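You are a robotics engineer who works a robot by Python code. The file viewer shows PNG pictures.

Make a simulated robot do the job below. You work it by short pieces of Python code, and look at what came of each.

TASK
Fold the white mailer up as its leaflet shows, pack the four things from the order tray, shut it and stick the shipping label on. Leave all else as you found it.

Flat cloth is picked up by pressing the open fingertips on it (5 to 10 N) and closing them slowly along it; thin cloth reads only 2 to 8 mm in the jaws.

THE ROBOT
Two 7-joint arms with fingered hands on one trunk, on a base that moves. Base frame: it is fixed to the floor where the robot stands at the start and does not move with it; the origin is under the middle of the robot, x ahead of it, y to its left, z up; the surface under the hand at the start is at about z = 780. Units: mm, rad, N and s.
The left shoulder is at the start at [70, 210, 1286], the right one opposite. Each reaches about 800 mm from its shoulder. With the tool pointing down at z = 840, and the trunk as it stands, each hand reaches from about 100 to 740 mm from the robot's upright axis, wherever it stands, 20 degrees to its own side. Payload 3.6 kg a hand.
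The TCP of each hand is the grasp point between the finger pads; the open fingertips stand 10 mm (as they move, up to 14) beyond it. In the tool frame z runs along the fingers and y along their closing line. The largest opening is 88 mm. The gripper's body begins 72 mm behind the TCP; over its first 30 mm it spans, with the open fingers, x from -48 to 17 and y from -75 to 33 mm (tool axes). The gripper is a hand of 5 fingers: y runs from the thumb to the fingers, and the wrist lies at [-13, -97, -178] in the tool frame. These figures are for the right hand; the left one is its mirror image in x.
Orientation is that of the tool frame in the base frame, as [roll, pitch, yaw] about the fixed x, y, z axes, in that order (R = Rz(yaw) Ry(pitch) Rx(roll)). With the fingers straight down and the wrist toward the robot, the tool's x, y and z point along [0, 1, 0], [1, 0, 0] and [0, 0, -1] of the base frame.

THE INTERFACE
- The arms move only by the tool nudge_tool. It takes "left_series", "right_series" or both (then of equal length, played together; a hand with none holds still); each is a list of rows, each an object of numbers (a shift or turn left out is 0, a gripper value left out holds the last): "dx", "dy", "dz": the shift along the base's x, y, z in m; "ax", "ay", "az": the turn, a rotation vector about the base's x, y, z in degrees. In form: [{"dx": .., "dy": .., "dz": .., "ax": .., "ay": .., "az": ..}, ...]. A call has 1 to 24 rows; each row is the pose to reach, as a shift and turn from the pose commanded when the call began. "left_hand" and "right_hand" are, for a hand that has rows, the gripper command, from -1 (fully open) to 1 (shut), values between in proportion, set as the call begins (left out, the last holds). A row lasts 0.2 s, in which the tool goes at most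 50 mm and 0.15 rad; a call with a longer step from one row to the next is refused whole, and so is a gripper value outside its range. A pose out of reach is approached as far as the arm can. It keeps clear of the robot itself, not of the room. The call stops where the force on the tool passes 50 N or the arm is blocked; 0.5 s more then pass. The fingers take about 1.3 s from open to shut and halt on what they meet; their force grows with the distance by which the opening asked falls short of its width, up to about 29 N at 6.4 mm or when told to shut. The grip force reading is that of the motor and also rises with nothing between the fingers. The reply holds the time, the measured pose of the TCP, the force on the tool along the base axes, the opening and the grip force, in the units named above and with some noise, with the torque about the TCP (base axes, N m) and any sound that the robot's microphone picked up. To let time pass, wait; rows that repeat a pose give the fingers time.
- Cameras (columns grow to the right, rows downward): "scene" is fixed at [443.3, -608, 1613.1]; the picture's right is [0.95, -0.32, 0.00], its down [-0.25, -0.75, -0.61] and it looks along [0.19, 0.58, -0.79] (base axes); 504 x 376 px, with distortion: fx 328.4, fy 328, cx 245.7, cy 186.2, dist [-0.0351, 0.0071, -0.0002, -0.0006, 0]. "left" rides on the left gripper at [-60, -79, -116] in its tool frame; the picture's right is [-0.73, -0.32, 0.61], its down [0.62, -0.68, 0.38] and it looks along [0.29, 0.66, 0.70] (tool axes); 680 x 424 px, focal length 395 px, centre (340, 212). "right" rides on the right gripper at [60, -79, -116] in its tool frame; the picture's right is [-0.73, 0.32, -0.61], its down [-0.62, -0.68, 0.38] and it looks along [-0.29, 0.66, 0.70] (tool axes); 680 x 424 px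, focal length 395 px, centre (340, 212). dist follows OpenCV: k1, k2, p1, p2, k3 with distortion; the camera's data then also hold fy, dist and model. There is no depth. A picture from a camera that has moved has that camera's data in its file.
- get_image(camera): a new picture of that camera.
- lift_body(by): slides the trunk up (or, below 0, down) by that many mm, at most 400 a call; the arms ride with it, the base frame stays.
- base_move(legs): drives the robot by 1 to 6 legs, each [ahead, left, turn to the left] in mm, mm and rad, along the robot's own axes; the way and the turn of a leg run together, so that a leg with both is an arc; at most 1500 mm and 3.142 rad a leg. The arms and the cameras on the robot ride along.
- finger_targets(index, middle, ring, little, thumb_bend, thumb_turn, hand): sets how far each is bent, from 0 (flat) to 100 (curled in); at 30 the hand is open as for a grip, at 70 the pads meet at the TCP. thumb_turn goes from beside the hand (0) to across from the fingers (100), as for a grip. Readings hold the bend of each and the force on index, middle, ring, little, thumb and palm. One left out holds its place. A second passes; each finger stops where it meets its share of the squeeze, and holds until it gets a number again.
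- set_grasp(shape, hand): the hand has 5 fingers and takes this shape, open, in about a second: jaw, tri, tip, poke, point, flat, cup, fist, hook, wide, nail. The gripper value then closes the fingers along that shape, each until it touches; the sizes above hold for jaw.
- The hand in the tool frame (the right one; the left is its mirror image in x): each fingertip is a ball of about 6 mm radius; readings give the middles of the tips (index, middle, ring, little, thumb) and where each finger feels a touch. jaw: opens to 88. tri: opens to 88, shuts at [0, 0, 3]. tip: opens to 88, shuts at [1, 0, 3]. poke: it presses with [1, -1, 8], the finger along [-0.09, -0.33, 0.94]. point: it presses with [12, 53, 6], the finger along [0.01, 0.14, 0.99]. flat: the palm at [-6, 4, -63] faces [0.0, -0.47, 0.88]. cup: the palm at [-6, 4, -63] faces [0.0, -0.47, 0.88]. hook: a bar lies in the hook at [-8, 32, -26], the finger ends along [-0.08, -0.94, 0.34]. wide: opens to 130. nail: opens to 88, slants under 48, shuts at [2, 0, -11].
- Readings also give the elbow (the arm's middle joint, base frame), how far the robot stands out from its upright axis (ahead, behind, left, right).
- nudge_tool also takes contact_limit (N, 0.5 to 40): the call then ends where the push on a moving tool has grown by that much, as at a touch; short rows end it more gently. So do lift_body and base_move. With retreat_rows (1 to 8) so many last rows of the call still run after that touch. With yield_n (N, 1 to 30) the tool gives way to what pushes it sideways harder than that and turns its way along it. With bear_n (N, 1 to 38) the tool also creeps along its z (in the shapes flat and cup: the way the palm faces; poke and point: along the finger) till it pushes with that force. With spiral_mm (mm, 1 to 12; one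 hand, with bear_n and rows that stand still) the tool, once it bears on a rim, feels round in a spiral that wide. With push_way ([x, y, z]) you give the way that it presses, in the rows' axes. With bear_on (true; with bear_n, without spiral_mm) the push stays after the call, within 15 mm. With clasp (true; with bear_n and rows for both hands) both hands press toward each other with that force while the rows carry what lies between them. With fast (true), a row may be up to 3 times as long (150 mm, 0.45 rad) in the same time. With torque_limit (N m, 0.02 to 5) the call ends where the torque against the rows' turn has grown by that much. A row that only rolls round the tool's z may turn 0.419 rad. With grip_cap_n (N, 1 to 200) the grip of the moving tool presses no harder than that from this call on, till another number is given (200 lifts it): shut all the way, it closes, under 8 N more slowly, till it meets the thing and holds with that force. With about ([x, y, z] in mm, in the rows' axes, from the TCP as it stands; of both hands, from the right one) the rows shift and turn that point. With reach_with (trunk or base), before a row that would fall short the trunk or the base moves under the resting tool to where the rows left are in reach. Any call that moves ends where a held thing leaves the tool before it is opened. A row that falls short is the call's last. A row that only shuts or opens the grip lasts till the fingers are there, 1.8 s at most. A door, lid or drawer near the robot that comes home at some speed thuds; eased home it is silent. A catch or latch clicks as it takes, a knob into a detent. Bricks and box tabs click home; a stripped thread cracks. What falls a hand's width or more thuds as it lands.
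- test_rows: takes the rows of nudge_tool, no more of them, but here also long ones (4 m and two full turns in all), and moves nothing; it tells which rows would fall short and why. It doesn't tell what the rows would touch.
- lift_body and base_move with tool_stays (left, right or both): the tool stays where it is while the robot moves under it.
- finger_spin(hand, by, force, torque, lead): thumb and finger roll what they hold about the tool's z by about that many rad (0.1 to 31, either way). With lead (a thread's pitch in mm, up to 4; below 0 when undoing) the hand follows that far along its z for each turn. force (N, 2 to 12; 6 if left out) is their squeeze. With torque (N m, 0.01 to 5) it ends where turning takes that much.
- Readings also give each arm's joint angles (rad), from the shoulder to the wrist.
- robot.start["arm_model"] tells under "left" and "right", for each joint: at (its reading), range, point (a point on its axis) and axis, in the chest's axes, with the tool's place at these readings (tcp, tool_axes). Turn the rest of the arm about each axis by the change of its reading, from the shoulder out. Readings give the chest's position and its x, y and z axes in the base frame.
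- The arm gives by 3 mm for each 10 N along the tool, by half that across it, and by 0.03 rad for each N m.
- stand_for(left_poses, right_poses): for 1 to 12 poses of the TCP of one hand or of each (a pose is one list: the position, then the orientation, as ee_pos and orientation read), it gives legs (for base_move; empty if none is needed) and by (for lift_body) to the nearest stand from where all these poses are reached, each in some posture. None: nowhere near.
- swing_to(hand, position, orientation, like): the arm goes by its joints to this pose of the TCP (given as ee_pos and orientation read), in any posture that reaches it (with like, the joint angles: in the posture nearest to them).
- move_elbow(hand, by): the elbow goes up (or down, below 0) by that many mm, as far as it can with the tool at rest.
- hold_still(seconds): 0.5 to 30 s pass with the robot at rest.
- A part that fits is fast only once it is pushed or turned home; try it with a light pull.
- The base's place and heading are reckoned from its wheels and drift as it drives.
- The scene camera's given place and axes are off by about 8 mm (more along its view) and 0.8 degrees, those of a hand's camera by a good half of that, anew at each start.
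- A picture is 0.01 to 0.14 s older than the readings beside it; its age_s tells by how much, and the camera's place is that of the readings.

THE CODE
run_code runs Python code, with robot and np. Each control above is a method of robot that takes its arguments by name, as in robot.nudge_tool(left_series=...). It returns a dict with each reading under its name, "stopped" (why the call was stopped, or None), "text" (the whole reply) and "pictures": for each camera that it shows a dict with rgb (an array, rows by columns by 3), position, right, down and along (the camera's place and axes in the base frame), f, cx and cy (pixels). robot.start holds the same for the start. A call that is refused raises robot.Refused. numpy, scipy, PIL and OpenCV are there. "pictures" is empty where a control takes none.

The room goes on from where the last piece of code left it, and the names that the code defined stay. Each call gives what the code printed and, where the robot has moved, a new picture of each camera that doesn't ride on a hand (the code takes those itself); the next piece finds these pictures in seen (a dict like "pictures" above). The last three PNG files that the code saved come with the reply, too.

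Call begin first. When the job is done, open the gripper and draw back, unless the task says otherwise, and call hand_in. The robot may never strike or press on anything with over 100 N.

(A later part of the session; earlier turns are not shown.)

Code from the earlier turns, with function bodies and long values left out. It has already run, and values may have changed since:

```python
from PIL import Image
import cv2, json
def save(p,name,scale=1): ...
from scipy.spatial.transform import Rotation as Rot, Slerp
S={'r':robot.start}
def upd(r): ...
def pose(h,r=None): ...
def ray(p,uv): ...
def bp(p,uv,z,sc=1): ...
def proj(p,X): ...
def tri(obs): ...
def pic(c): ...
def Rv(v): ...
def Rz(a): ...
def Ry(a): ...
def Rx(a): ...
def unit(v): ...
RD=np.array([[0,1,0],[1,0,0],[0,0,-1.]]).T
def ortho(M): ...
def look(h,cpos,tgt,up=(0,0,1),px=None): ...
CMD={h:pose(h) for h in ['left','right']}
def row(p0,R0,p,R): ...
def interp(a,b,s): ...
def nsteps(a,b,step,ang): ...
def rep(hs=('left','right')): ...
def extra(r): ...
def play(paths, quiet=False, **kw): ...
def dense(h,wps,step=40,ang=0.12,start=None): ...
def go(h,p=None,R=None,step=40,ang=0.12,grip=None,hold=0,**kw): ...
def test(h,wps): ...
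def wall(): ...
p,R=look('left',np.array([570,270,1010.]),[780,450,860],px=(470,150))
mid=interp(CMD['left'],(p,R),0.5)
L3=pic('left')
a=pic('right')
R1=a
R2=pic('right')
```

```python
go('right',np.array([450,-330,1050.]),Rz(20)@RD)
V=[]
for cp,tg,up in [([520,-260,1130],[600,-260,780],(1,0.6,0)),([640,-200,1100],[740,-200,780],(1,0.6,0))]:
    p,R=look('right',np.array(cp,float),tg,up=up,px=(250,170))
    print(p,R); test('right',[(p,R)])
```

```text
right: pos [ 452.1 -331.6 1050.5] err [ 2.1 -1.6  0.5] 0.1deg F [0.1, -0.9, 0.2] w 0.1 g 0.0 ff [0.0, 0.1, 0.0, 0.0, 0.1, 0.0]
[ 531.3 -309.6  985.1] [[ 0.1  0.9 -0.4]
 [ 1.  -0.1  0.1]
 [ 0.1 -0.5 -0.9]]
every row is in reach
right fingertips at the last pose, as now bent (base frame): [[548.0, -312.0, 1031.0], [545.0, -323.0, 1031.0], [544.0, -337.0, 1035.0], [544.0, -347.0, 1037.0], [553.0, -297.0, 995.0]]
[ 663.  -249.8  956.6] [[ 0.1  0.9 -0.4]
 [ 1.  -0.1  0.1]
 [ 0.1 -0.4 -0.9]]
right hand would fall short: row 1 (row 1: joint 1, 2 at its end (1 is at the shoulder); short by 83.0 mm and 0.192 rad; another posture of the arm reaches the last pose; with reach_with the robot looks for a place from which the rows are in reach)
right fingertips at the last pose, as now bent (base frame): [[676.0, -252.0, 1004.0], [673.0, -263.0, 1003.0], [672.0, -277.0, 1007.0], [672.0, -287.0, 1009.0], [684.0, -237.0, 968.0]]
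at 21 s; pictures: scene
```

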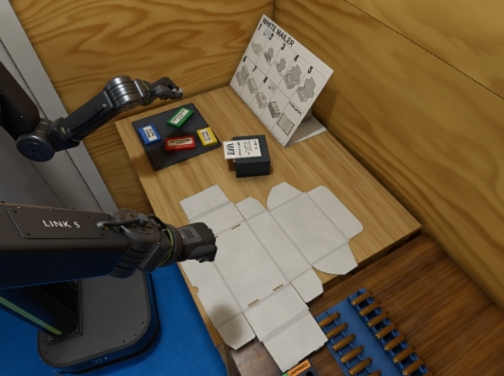

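```python
from scipy.optimize import least_squares
AM=robot.start['arm_model']
def chest(r=None):
    r=r or S['r']; return np.array(r['chest position'],float), ortho(np.array(r['chest axes'],float).T)
def fk(h,q,ch=None,pts=False):
    m=AM[h]; R=np.eye(3); t=np.zeros(3); P=[]
    for i in range(7):
        pt=np.array(m['point'][i]); P.append(R@pt+t)
        Ri=Rot.from_rotvec(unit(m['axis'][i])*(q[i]-m['at'][i])).as_matrix()
        t=t+R@(pt-Ri@pt); R=R@Ri
    c,C=ch or chest()
    p=C@(R@np.array(m['tcp'])+t)+c; Rt=C@R@ortho(np.array(m['tool_axes']).T)
    if pts: return p,Rt,np.array([C@x+c for x in P])
    return p,Rt
def ik(h,p,R,q0=None,ch=None,w=0.02,marg=0.03):
    rg=np.array(AM[h]['range']); q0=np.array(S['r'][h+'_joint angles'] if q0 is None else q0,float)
    q0=np.clip(q0,rg[:,0]+marg+1e-3,rg[:,1]-marg-1e-3)
    def f(q):
        a,A=fk(h,q,ch)
        return np.r_[(a-p)/100,Rot.from_matrix(A@R.T).as_rotvec()*2,w*(q-q0)]
    s=least_squares(f,q0,bounds=(rg[:,0]+marg,rg[:,1]-marg))
    a,A,P=fk(h,s.x,ch,True)
    return s.x,np.linalg.norm(a-p),np.degrees(Rot.from_matrix(A@R.T).magnitude()),P
for h in ['left','right']:
    q=S['r'][h+'_joint angles']; a,A,P=fk(h,q,pts=True); print(q,a,pose(h)[0],P[3],S['r'][h+'_elbow'])
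r=upd(robot.move_elbow(hand='right',by=-300)); print(extra(r),r['right_elbow'],r['right_joint angles']); rep()
```

```text
[0.068, -0.112, -0.253, 2.044, -0.878, -1.412, 1.447] [ 516.2  200.6 1002. ] [ 519.   199.  1001.2] [118.9 168.7 986.2] [117.4, 168.1, 985.5]
[-0.464, 2.316, -0.18, 2.136, 0.447, -0.094, 1.606] [ 449.1 -329.8 1053.9] [ 452.1 -331.6 1050.5] [ 186.9 -439.7 1456.9] [187.4, -440.2, 1455.9]
 [112.8, -515.9, 1292.5] [-0.911, 1.634, 0.695, 2.136, 1.243, -0.752, 0.394]
left: pos [ 519.3  198.8 1001.3] err [-0.7 -1.2  1.3] 0.2deg F [-0.3, -0.4, 0.4] w 0.1 g 0.0 ff [0.0, 0.0, 0.0, 0.0, 0.0, 0.0]
right: pos [ 452.1 -331.4 1050.6] err [ 2.1 -1.4  0.6] 0.1deg F [-0.5, -1.3, -0.7] w 0.1 g 0.1 ff [0.0, 0.1, 0.0, 0.0, 0.0, 0.0]
at 24 s; pictures: scene
```

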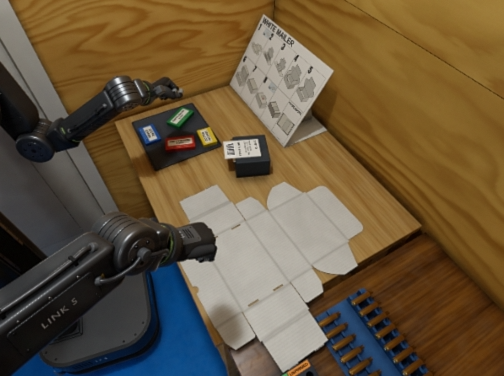

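```python
np.set_printoptions(precision=2)
rng=np.random.default_rng(0)
def sols(h,p,R,ch=None,n=30):
    rg=np.array(AM[h]['range']); out=[]
    for k in range(n):
        q0=rg[:,0]+rng.random(7)*(rg[:,1]-rg[:,0])
        q,e,a,P=ik(h,p,R,q0,ch,w=0.002)
        if e<1.5 and a<1: out.append((q,P,np.min(np.minimum(q-rg[:,0],rg[:,1]-q))))
    out.sort(key=lambda x:x[1][3][2]); return out
for q,P,m in sols('right',np.array([480,-120,820.]),RD,(np.array([0,0,1286.]),np.eye(3)),40): print(q,P[3].round(),round(m,2))
```

```text
[-0.   -0.06 -0.19  1.72 -0.18 -1.09  0.2 ] [  96. -186.  981.] 0.32
[-0.02 -0.32  0.05  1.72 -0.25 -1.04 -0.1 ] [  91. -116.  994.] 0.09
[-0.02 -0.37  0.1   1.72 -0.27 -1.02 -0.17] [  92. -101.  999.] 0.03
[-0.02 -0.37  0.1   1.72 -0.27 -1.02 -0.17] [  92. -101.  999.] 0.03
[-0.02 -0.37  0.1   1.72 -0.27 -1.02 -0.17] [  92. -101.  999.] 0.03
[ 0.52  0.6  -1.15  1.72  0.13 -1.12  1.17] [ 210. -361. 1059.] 0.29
[ 0.79  0.65 -1.52  1.72  0.2  -1.08  1.44] [ 255. -373. 1105.] 0.33
[ 0.89  0.65 -1.66  1.72  0.23 -1.06  1.53] [ 270. -373. 1121.] 0.35
[ 1.01  0.64 -1.81  1.72  0.25 -1.04  1.64] [ 287. -369. 1141.] 0.38
[ 1.25  0.55 -2.15  1.72  0.3  -0.98  1.9 ] [ 323. -349. 1186.] 0.42
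[ 1.3   0.52 -2.23  1.72 -2.83  0.96 -1.17] [ 331. -341. 1197.] 0.03
[ 1.3   0.52 -2.23  1.72 -2.83  0.96 -1.17] [ 331. -341. 1197.] 0.03
[ 1.3   0.52 -2.23  1.72 -2.83  0.96 -1.17] [ 331. -341. 1197.] 0.03
[ 1.47  0.37 -2.49  1.72  0.33 -0.89  2.23] [ 356. -303. 1234.] 0.08
[ 1.49  0.33 -2.54  1.72 -2.81  0.87 -0.86] [ 360. -294. 1241.] 0.03
at 24 s; pictures: none, as the robot has not moved
```

```python
def eul(R): return Rot.from_matrix(R).as_euler('xyz').tolist()
def swing(h,p,R,like=None):
    kw={} if like is None else dict(like=[float(x) for x in like])
    r=upd(robot.swing_to(hand=h,position=[float(x) for x in p],orientation=eul(R),**kw))
    CMD[h]=(np.array(p,float),R) if not r['stopped'] else pose(h)
    print(extra(r),r['stopped'],r[h+'_joint angles'],r[h+'_elbow']); rep([h]); return r
p=np.array([500,-300,1000.]); R=Ry(-20)@RD
q,e,a,P=ik('right',p,R,[0.3,0.45,-0.7,1.9,0.1,-1.2,0.7]); print(q,e,a,P[3])
swing('right',p,R,q)
```

```text
[-0.03  0.92 -0.19  2.16  0.31 -0.94  0.73] 0.023520680650724147 0.006819033565647765 [  93.37 -451.69 1096.81]
 None [-0.033, 0.913, -0.175, 2.171, 0.319, -0.958, 0.71] [90.3, -447.5, 1095.1]
right: pos [ 499.7 -299.7 1000.2] err [-0.3  0.3  0.2] 0.3deg F [-0.9, 0.2, -0.4] w 0.1 g 0.1 ff [0.0, 0.0, 0.1, 0.0, 0.0, 0.0]
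at 25 s; pictures: scene
```

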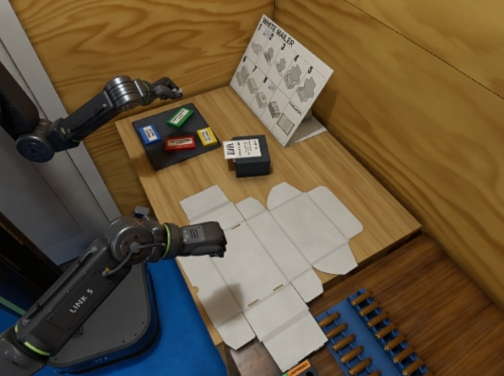

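```python
np.set_printoptions(precision=1)
def sync():
    for h in ['left','right']: CMD[h]=pose(h)
r=upd(robot.base_move(legs=[[0,-332,0],[0,0,0.183],[65,0,0]])); print(extra(r),r['stopped'],r['robot x, y, heading']); sync(); rep()
save(pic('left'),'a.png',1.5); save(pic('right'),'b.png',1.5)
```

```text
None [67.5, -329.3, 0.175]
left: pos [ 539.5  -43.  1000.4] err [0. 0. 0.] 0.0deg F [-0.1, 1.0, -0.4] w 0.1 g 0.0 ff [0.0, 0.1, 0.1, 0.1, 0.1, 0.0]
right: pos [ 607.6 -536.6 1001. ] err [0. 0. 0.] 0.0deg F [0.2, -0.1, 0.5] w 0.1 g 0.1 ff [0.1, 0.1, 0.0, 0.1, 0.0, 0.0]
at 30 s; pictures: scene, a.png, b.png
```

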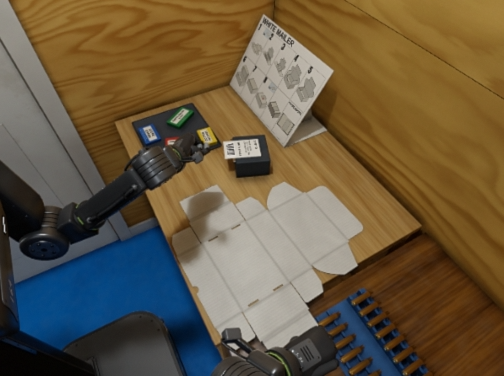

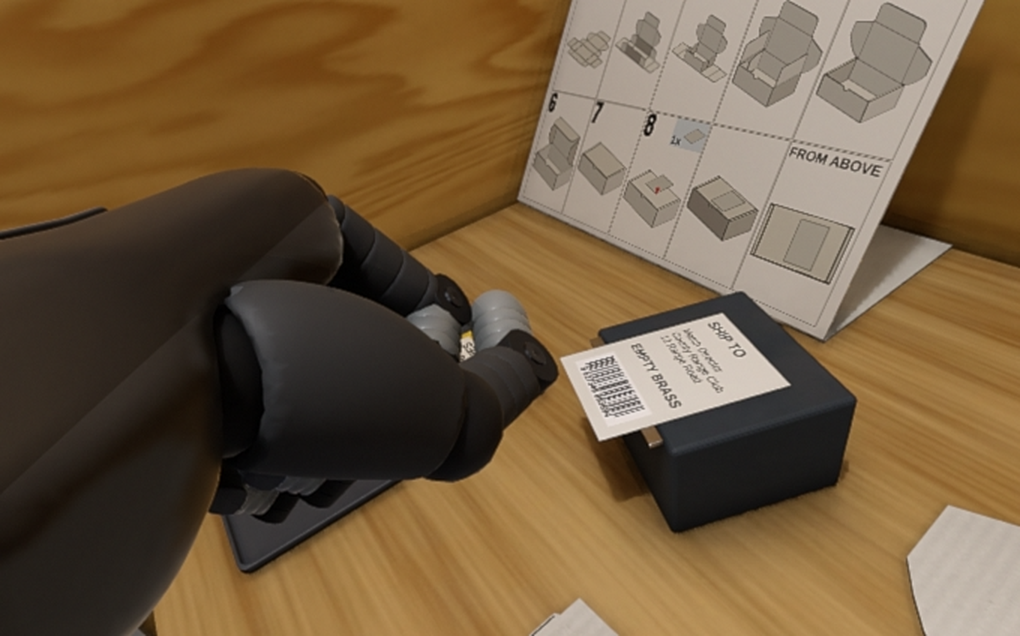

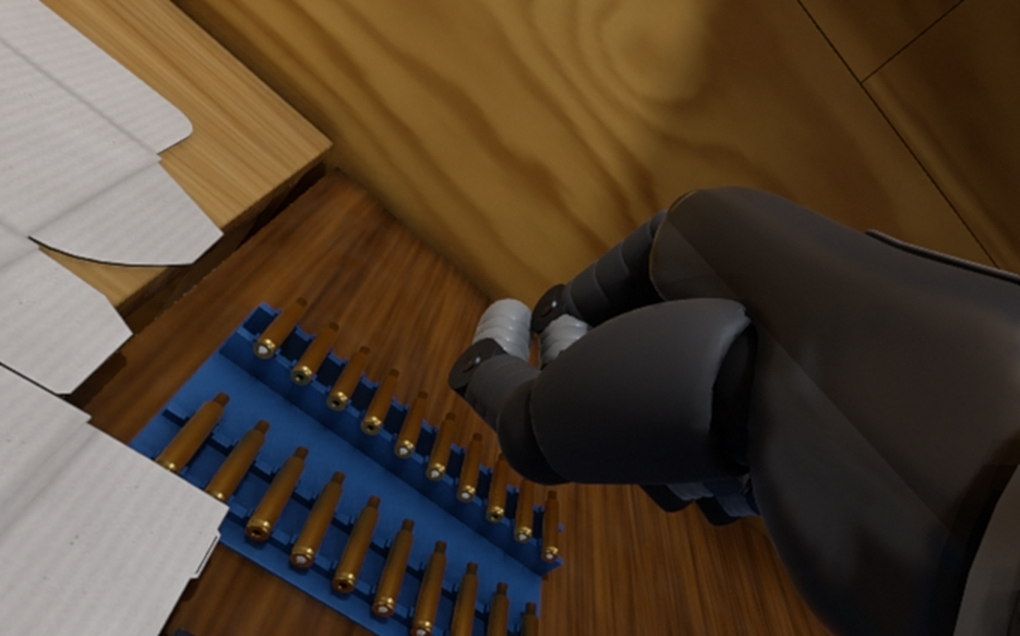

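```python
WR=Rz(10.4); WO=np.array([445,-429,780.])
def toW(p): return WR.T@(np.array(p,float)-WO)
def toB(p): return WR@np.array(p,float)+WO
def pose(h,r=None):
    r=r or S['r']
    return toW(r[h+'_ee_pos']), WR.T@Rot.from_euler('xyz',r[h+'_orientation']).as_matrix()
def picW(p):
    q=dict(p); q['position']=toW(p['position'])
    for k in ('right','down','along'): q[k]=WR.T@np.array(p[k])
    return q
def pic(c): return picW(robot.get_image(camera=c)['pictures'][c])
def chest(r=None):
    r=r or S['r']; return toW(r['chest position']), WR.T@ortho(np.array(r['chest axes'],float).T)
def row(p0,R0,p,R):
    d=WR@(p-p0)/1000; a=WR@np.degrees(Rot.from_matrix(R@R0.T).as_rotvec())
    return dict(dx=float(d[0]),dy=float(d[1]),dz=float(d[2]),ax=float(a[0]),ay=float(a[1]),az=float(a[2]))
def force(h): return WR.T@np.array(S['r'][h+'_wrist_force'])
def tips(h):
    p,R=pose(h); return np.array(S['r'][h+'_fingertips'])@R.T+p
def elbow(h): return toW(S['r'][h+'_elbow'])
def rep(hs=('left','right')):
    r=S['r']
    for h in hs:
        p,R=pose(h); e=np.degrees(Rot.from_matrix(R@CMD[h][1].T).magnitude())
        print(f"{h}: pos {p} err {p-CMD[h][0]} {e:.1f}deg F {force(h)} w {r[h+'_grip_width']} ff {r[h+'_finger forces']} elb {elbow(h).round()}")
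def swing(h,p,R,like=None):
    kw={} if like is None else dict(like=[float(x) for x in like])
    r=upd(robot.swing_to(hand=h,position=toB(p).tolist(),orientation=eul(WR@R),**kw))
    CMD[h]=(np.array(p,float),R) if not r['stopped'] else pose(h)
    print(extra(r),r['stopped'],r[h+'_joint angles']); rep([h]); return r
def test(h,wps):
    rows=[row(*CMD[h],np.array(p,float),R) for p,R in wps]
    r=robot.test_rows(**{h+'_series':rows}); t=r['text'].split('\n')[0]; print(t); return 'every row' in t
sync(); rep(); print(chest())
def view(h,cp,tg,up=(0,0,1),px=None,name=None,scale=1.5):
    px=px or ((250,170) if h=='right' else (430,170))
    p,R=look(h,np.array(cp,float),np.array(tg,float),up=up,px=px)
    print('tcp',p)
    if test(h,[(p,R)]):
        go(h,p,R,hold=1); a=pic(h); save(a,name or h+'.png',scale); return a
V={}
V['r1']=view('right',[90,110,340],[160,150,0],up=(1,0.3,0),name='a.png',scale=2)
```

```text
left: pos [162.6 362.6 220.4] err [0. 0. 0.] 0.0deg F [ 0.1  1.  -0.4] w 0.1 ff [0.0, 0.1, 0.1, 0.1, 0.1, 0.0] elb [-237.  332.  205.]
right: pos [ 140.5 -135.2  221. ] err [0. 0. 0.] 0.0deg F [ 0.2 -0.1  0.5] w 0.1 ff [0.1, 0.1, 0.0, 0.1, 0.0, 0.0] elb [-268. -281.  312.]
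(array([-355.1,  168.3,  506.4]), array([[ 1.,  0.,  0.],
       [-0.,  1., -0.],
       [-0.,  0.,  1.]]))
tcp [ 86.4  84.9 188.5]
every row is in reach
right: pos [ 89.7  81.7 185.6] err [ 3.3 -3.1 -2.9] 0.4deg F [ 0.6 -0.  -0.5] w 0.1 ff [0.1, 0.0, 0.1, 0.0, 0.0, 0.0] elb [ -74. -229.  376.]
at 33 s; pictures: scene, a.png
```

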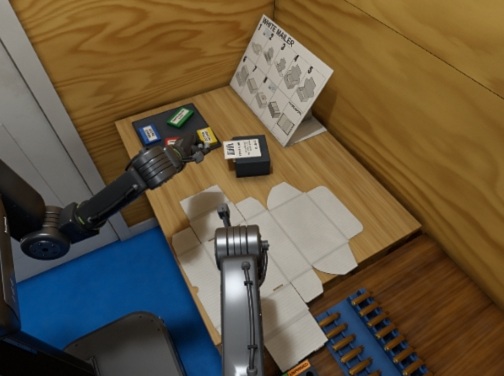

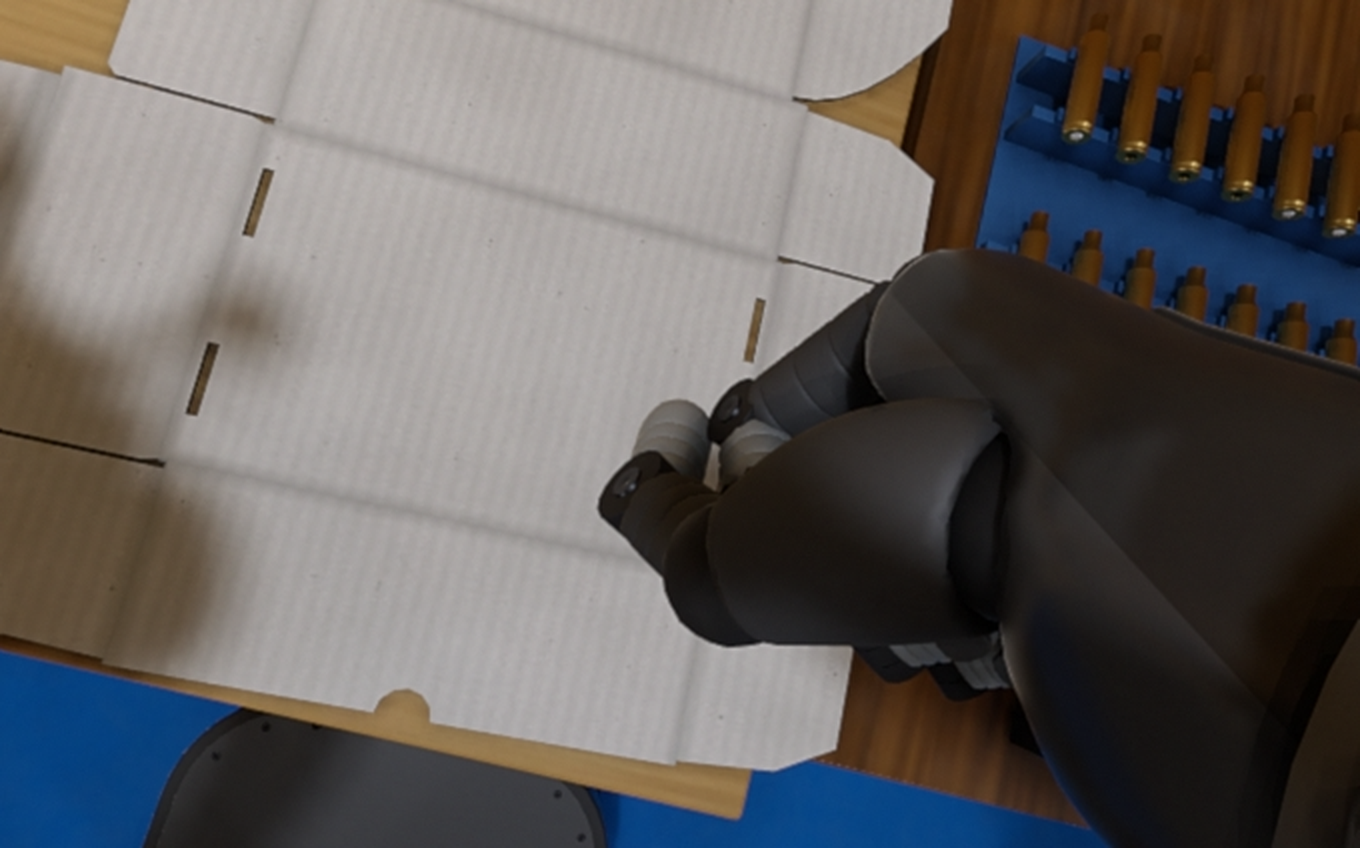

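```python
def snap(h):
    robot_r=upd(robot.hold_still(seconds=0.5))
    a=pic(h); a['tool']=pose(h); a['h']=h; return a
V['r1']['tool']=pose('right'); V['r1']['h']='right'
def tv(h,p,R,key):
    if test(h,[(p,R)]):
        go(h,np.array(p,float),R); V[key]=snap(h); save(V[key],key+'.png',2)
tv('right',[60,20,230],Rz(25)@RD,'r2')
tv('right',[230,20,200],Rz(35)@Ry(-5)@RD,'r3')
tv('right',[20,60,130],Rz(10)@Ry(-5)@RD,'r4')
```

```text
every row is in reach
right: pos [ 62.7  19.2 229. ] err [ 2.7 -0.8 -1. ] 0.1deg F [-0.1 -0.6  0.4] w 0.1 ff [0.0, 0.0, 0.0, 0.0, 0.0, 0.0] elb [-130. -303.  448.]
every row is in reach
right: pos [232.3  20.1 197.3] err [ 2.3  0.1 -2.7] 0.3deg F [-0.8  0.2  0.4] w 0.1 ff [0.1, 0.0, 0.1, 0.0, 0.1, 0.0] elb [ -62. -246.  441.]
every row is in reach
right: pos [ 22.5  63.1 133.7] err [2.5 3.1 3.7] 0.4deg F [0.4 0.2 0.9] w 0.1 ff [0.1, 0.0, 0.0, 0.0, 0.0, 0.1] elb [-132. -254.  345.]
at 40 s; pictures: scene, r2.png, r3.png, r4.png
```

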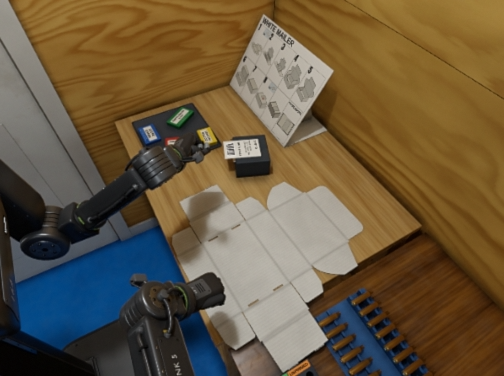

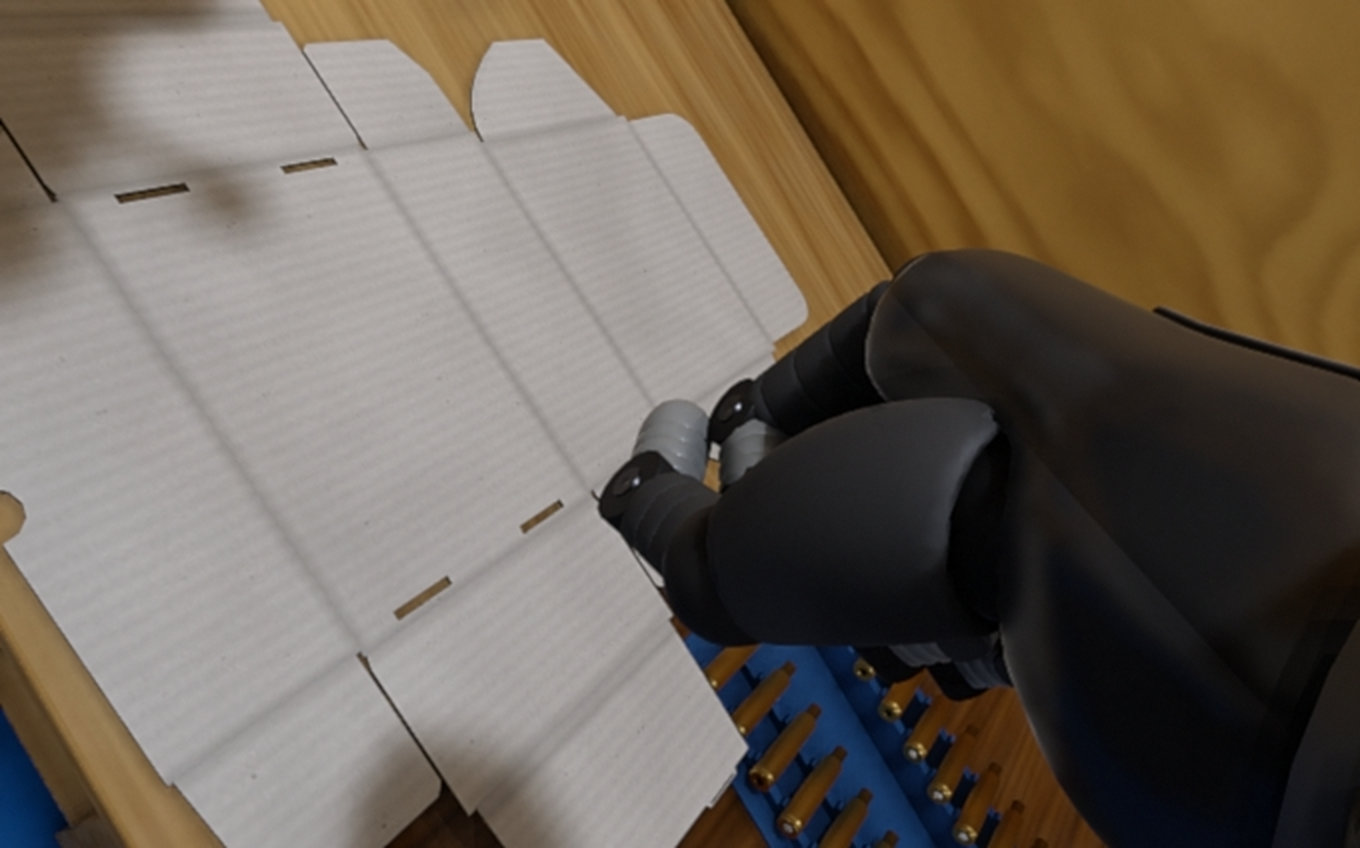

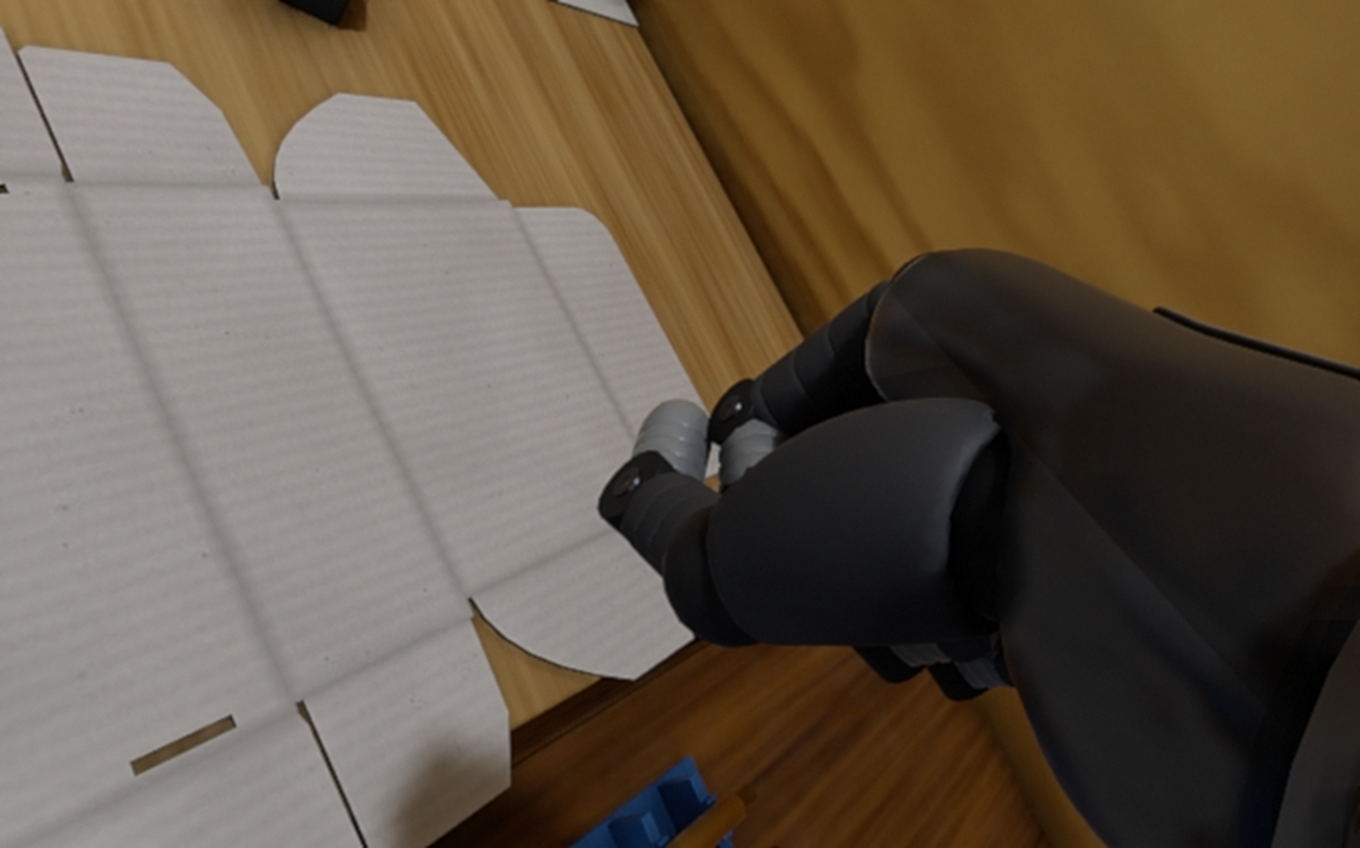

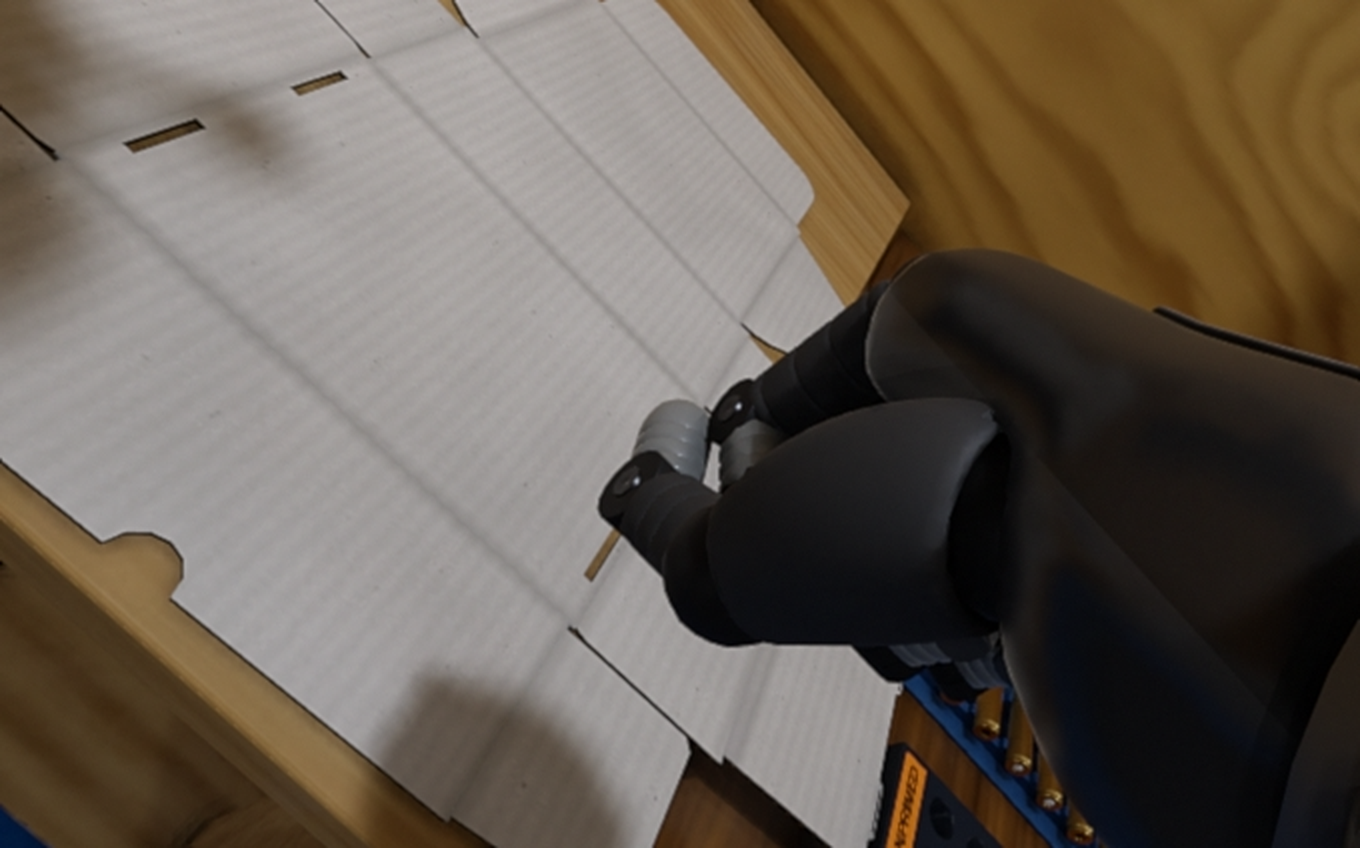

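```python
go('right',np.array([60,-120,200.]),Rz(20)@Ry(-10)@RD)
tv('left',[60,330,230],Rz(-25)@Ry(-5)@RD,'l1')
tv('left',[230,300,200],Rz(-35)@Ry(-10)@RD,'l2')
tv('left',[20,250,130],Rz(-10)@Ry(-5)@RD,'l3')
```

```text
right: pos [  64.8 -116.9  202.1] err [4.8 3.1 2.1] 0.3deg F [ 0.5 -0.2  0.7] w 0.1 ff [0.0, 0.0, 0.0, 0.0, 0.1, 0.0] elb [-253. -348.  482.]
every row is in reach
left: pos [ 62.1 331.4 229.9] err [ 2.1  1.4 -0.1] 0.3deg F [-1.2 -0.3 -0.1] w 0.1 ff [0.0, 0.0, 0.0, 0.0, 0.0, 0.0] elb [-215.  606.  309.]
every row is in reach
left: pos [233.7 301.2 198.1] err [ 3.7  1.2 -1.9] 0.3deg F [-0.4  1.3  0.5] w 0.1 ff [0.0, 0.0, 0.0, 0.1, 0.0, 0.1] elb [-108.  537.  308.]
every row is in reach
left: pos [ 23.9 253.8 129.9] err [ 3.9  3.8 -0.1] 0.2deg F [-0.5  0.1 -0.8] w 0.1 ff [0.0, 0.0, 0.0, 0.1, 0.1, 0.1] elb [-255.  515.  234.]
at 49 s; pictures: scene, l1.png, l2.png, l3.png
```

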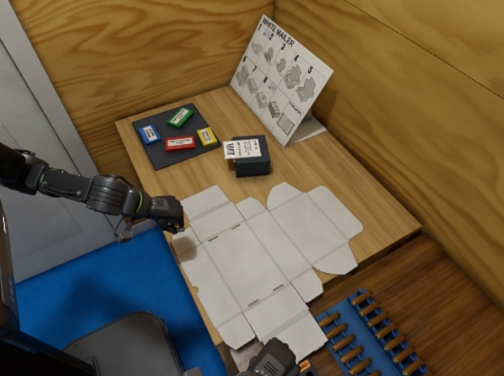

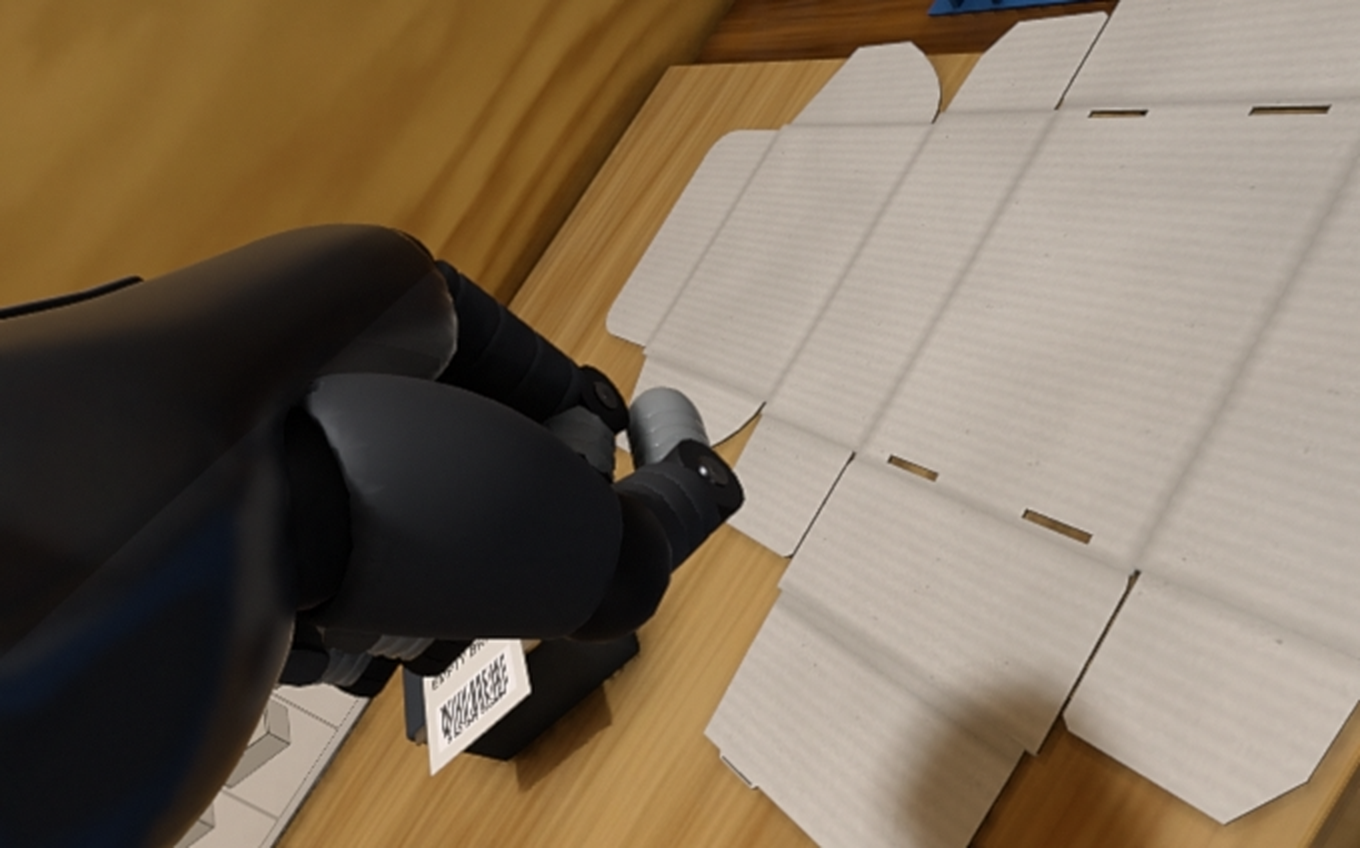

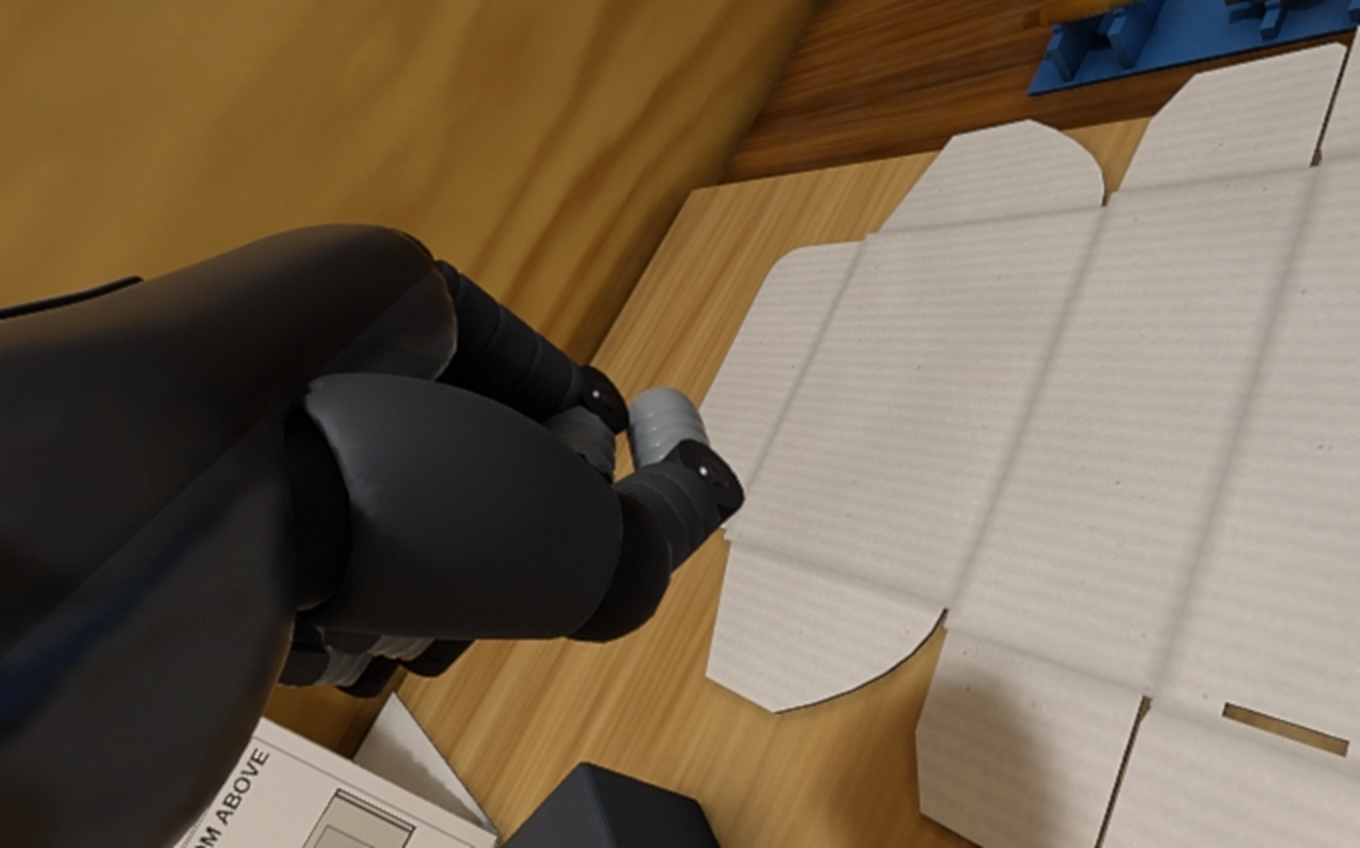

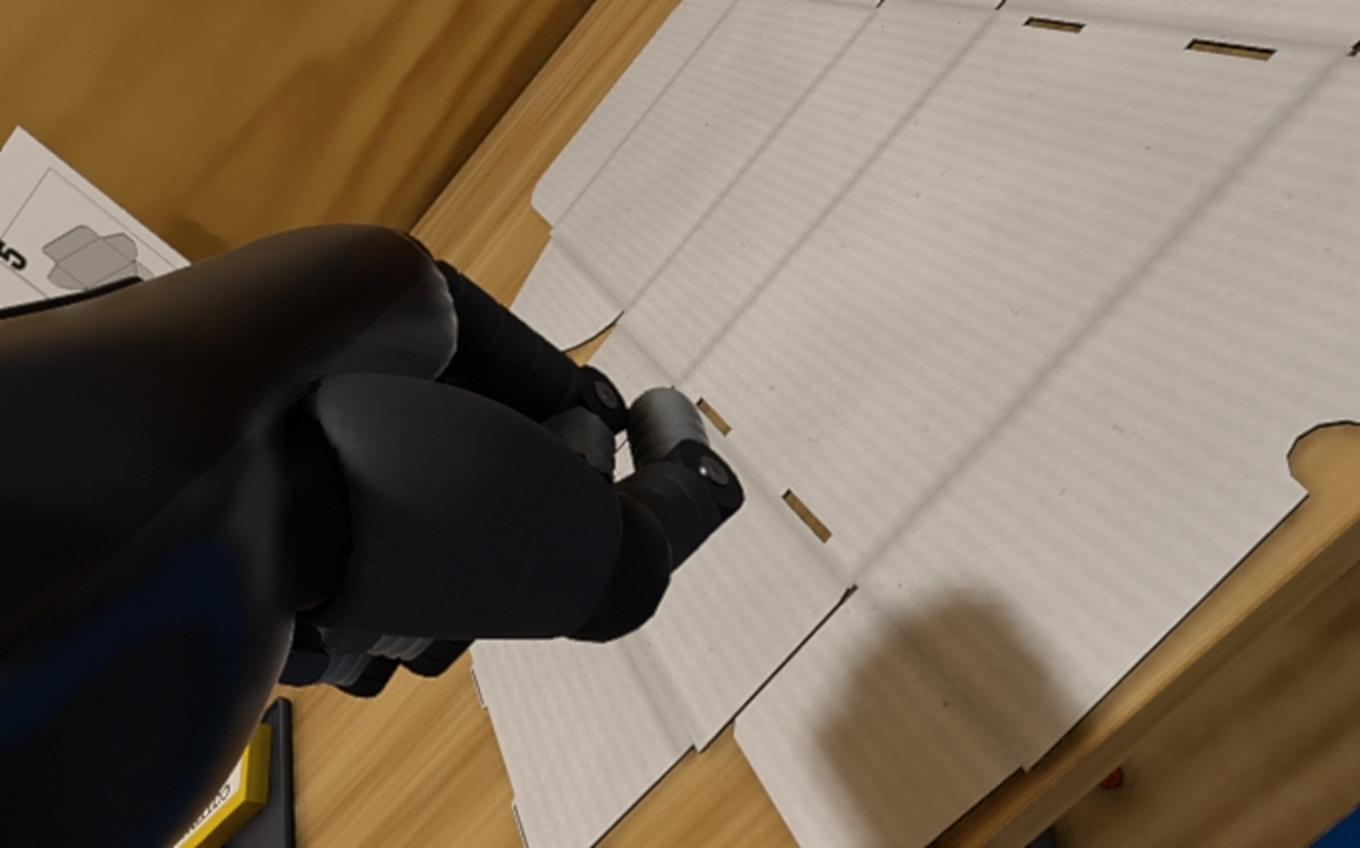

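```python
OBS={
'r1':dict(LF=(258,202),LN=(202,378),RF=(754,330),cLF=(273,120),cLN=(164,464),cRF=(780,259),wR=(794,99),nL=(375,713),nR=(430,722)),
'r2':dict(LN=(152,193),LF=(309,165),RN=(422,597),RF=(541,516),cLN=(56,201),cLF=(365,148),cRN=(361,654),wL=(482,141),wL1=(493,41),wL2=(544,39),nR=(4,544)),
'r3':dict(RF=(183,744),cLF=(70,182),cRF=(300,702),wL=(276,199),wR=(472,598),wL1=(339,93),wL2=(416,102),wR1=(634,680)),
'r4':dict(LN=(164,136),LF=(319,83),cLN=(57,158),cLF=(369,57),cRN=(571,628),wL=(476,37),wR=(743,324),nL=(103,542),nR=(171,599),tFR=(910,204)),
'l1':dict(RF=(1118,114),RN=(1290,110),LF=(913,468),LN=(1057,526),cRF=(1058,108),cLF=(854,453),cLN=(1137,571),wR=(934,123),wL=(765,402),wR1=(911,42),wR2=(860,47),tFR=(669,66)),
'l2':dict(LF=(1286,729),cRF=(1315,166),cLF=(1147,696),wR=(1105,206),wL=(946,608),wR1=(1029,120),wR2=(953,136),wL1=(775,713),wL2=(706,676),tFR=(693,190)),
'l3':dict(RF=(1054,24),RN=(1231,50),LF=(713,417),LN=(807,515),cLN=(855,587),wL=(623,312),nL=(1307,494),cRF=(1000,9))}
def corr(p,c):
    Rc=ortho(np.stack([p['right'],p['down'],p['along']],1))
    q=dict(p); q['position']=p['position']+Rc@c[:3]; R=Rc@Rv(c[3:])
    q['right'],q['down'],q['along']=R.T; return q
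names=sorted({n for o in OBS.values() for n in o})
X0=[]
for n in names:
    X0.append(np.mean([bp(V[k],o[n],1,2) for k,o in OBS.items() if n in o],0)[:2])
def unpack(x): return {'left':x[:6],'right':x[6:12]},x[12],x[13:].reshape(-1,2)
def resid(x,pr=True):
    C,z,X=unpack(x); out=[]
    for k,o in OBS.items():
        q=corr(V[k],C[V[k]['h']])
        for n,uv in o.items():
            P=np.r_[X[names.index(n)],z-(1.5 if n=='tFR' else 0)]
            out+=list(proj(q,P)[0]-((np.array(uv)+.5)/2-.5))
    if pr: out+=list(x[:12]/np.array([3,3,3,.4,.4,.4]*2)*0.7)
    return np.array(out)
x0=np.r_[np.zeros(12),1,np.ravel(X0)]
s=least_squares(resid,x0)
C,z0,X=unpack(s.x)
print(np.std(resid(x0,False)),np.std(resid(s.x,False)),{k:np.round(v,2).tolist() for k,v in C.items()},z0)
PT=dict(zip(names,X)); print(PT)
```

```text
1.8331478521810012 0.4672285907945029 {'left': [1.68, 2.03, 5.69, 0.27, 0.32, 0.15], 'right': [0.74, -1.02, 0.67, -0.25, 0.32, 0.08]} 2.5214573809095784
{'LF': array([188.5, 254. ]), 'LN': array([113.2, 250.7]), 'RF': array([197.8,  40.7]), 'RN': array([122.1,  37.4]), 'cLF': array([224.5, 259.5]), 'cLN': array([ 77.8, 253.4]), 'cRF': array([233.5,  37.6]), 'cRN': array([87.4, 31. ]), 'nL': array([  6.2, 150.3]), 'nR': array([  7. , 128.1]), 'tFR': array([674.9,  -9.6]), 'wL': array([302.3, 255. ]), 'wL1': array([359.1, 325.3]), 'wL2': array([406.8, 327.1]), 'wR': array([311.4,  48.9]), 'wR1': array([373.9, -16.4]), 'wR2': array([422.1, -15.6])}
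at 49 s; pictures: none, as the robot has not moved
```

```python
CC=C
def pic(c):
    p=picW(robot.get_image(camera=c)['pictures'][c])
    return corr(p,CC[c]) if c in CC else p
VC={k:corr(v,CC[v['h']]) for k,v in V.items()}
def handmask(h):
    m=np.ones((424,680),np.uint8)
    poly=np.array([(0,150),(75,130),(180,105),(230,130),(345,188),(378,250),(335,310),(230,345),(140,350),(85,424),(0,424)])
    if h=='right': poly=np.array([(680,175),(580,148),(480,118),(430,140),(325,195),(293,250),(335,320),(440,350),(510,355),(550,424),(680,424)])
    cv2.fillPoly(m,[poly.astype(np.int32)],0); return m
def rect(p,O,ex,ey,xr,yr,s=2,mask=None):
    # picture: up = +ex, left = +ey
    xs=np.arange(xr[1],xr[0],-1/s); ys=np.arange(yr[1],yr[0],-1/s)
    G=np.array(O,float)+xs[:,None,None]*np.array(ex)+ys[None,:,None]*np.array(ey)
    uv=proj(p,G.reshape(-1,3)).reshape(len(xs),len(ys),2).astype(np.float32)
    im=cv2.remap(p['rgb'],uv[...,0],uv[...,1],cv2.INTER_CUBIC)
    m=cv2.remap(np.ones(p['rgb'].shape[:2],np.uint8) if mask is None else mask,uv[...,0],uv[...,1],cv2.INTER_NEAREST)
    d=np.linalg.norm(G-p['position'],axis=2)
    m=m*(((G-p['position'])@p['along'])>0)
    return im,m,d
def grid(im,xr,yr,s,st=20):
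    im=im.copy(); ov=im.copy()
    for x in range(int(np.ceil(xr[0]/st))*st,xr[1],st):
        y=int(round((xr[1]-x)*s)); cv2.line(ov,(0,y),(im.shape[1],y),(0,255,255) if x%100 else (255,0,0),1); cv2.putText(im,str(x),(2,y-2),0,0.4,(255,255,0),1);cv2.putText(ov,str(x),(2,y-2),0,0.4,(255,255,0),1)
    for y in range(int(np.ceil(yr[0]/st))*st,yr[1],st):
        x=int(round((yr[1]-y)*s)); cv2.line(ov,(x,0),(x,im.shape[0]),(0,255,255) if y%100 else (255,0,0),1); cv2.putText(im,str(y),(x+1,12),0,0.35,(255,255,0),1);cv2.putText(ov,str(y),(x+1,12),0,0.35,(255,255,0),1)
    return cv2.addWeighted(im,0.7,ov,0.3,0)
def mosaic(ps,O,ex,ey,xr,yr,s=2):
    best=None
    for p in ps:
        im,m,d=rect(p,O,ex,ey,xr,yr,s,handmask(p['h']))
        d=np.where(m>0,d,1e9)
        if best is None: best=im*(m>0)[...,None]; D=d
        else:
            k=d<D; best[k]=im[k]; D=np.minimum(D,d)
    return best.astype(np.uint8)
c0=np.mean([PT[k] for k in ('LF','LN','RF','RN')],0); vv=unit(PT['LF']+PT['LN']-PT['RF']-PT['RN']); ang0=np.degrees(np.arctan2(-vv[0],vv[1])); print(c0,ang0)
BR=Rz(ang0); BO=np.r_[c0,z0]
xr=(-170,370); yr=(-290,290)
Image.fromarray(grid(mosaic(VC.values(),BO,BR[:,0],BR[:,1],xr,yr,2.4),xr,yr,2.4)).save('a.png')
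for k,v in PT.items(): print(k,(BR.T@(np.r_[v,z0]-BO))[:2],end='; ')
```

```text
[155.4 145.7] 2.4420840601025238
LF [ 37.7 106.8]; LN [-37.7 106.7]; RF [  37.9 -106.7]; RN [ -37.9 -106.8]; cLF [ 73.9 110.7]; cLN [-72.9 110.9]; cRF [  73.5 -111.4]; cRN [ -72.8 -111.7]; nL [-148.9   10.9]; nR [-149.   -11.2]; tFR [ 512.5 -177.4]; wL [151.4 102.9]; wL1 [211.2 170.8]; wL2 [258.9 170.5]; wR [ 151.8 -103.4]; wR1 [ 211.5 -171.2]; wR2 [ 259.7 -172.5];
at 49 s; pictures: a.png
```

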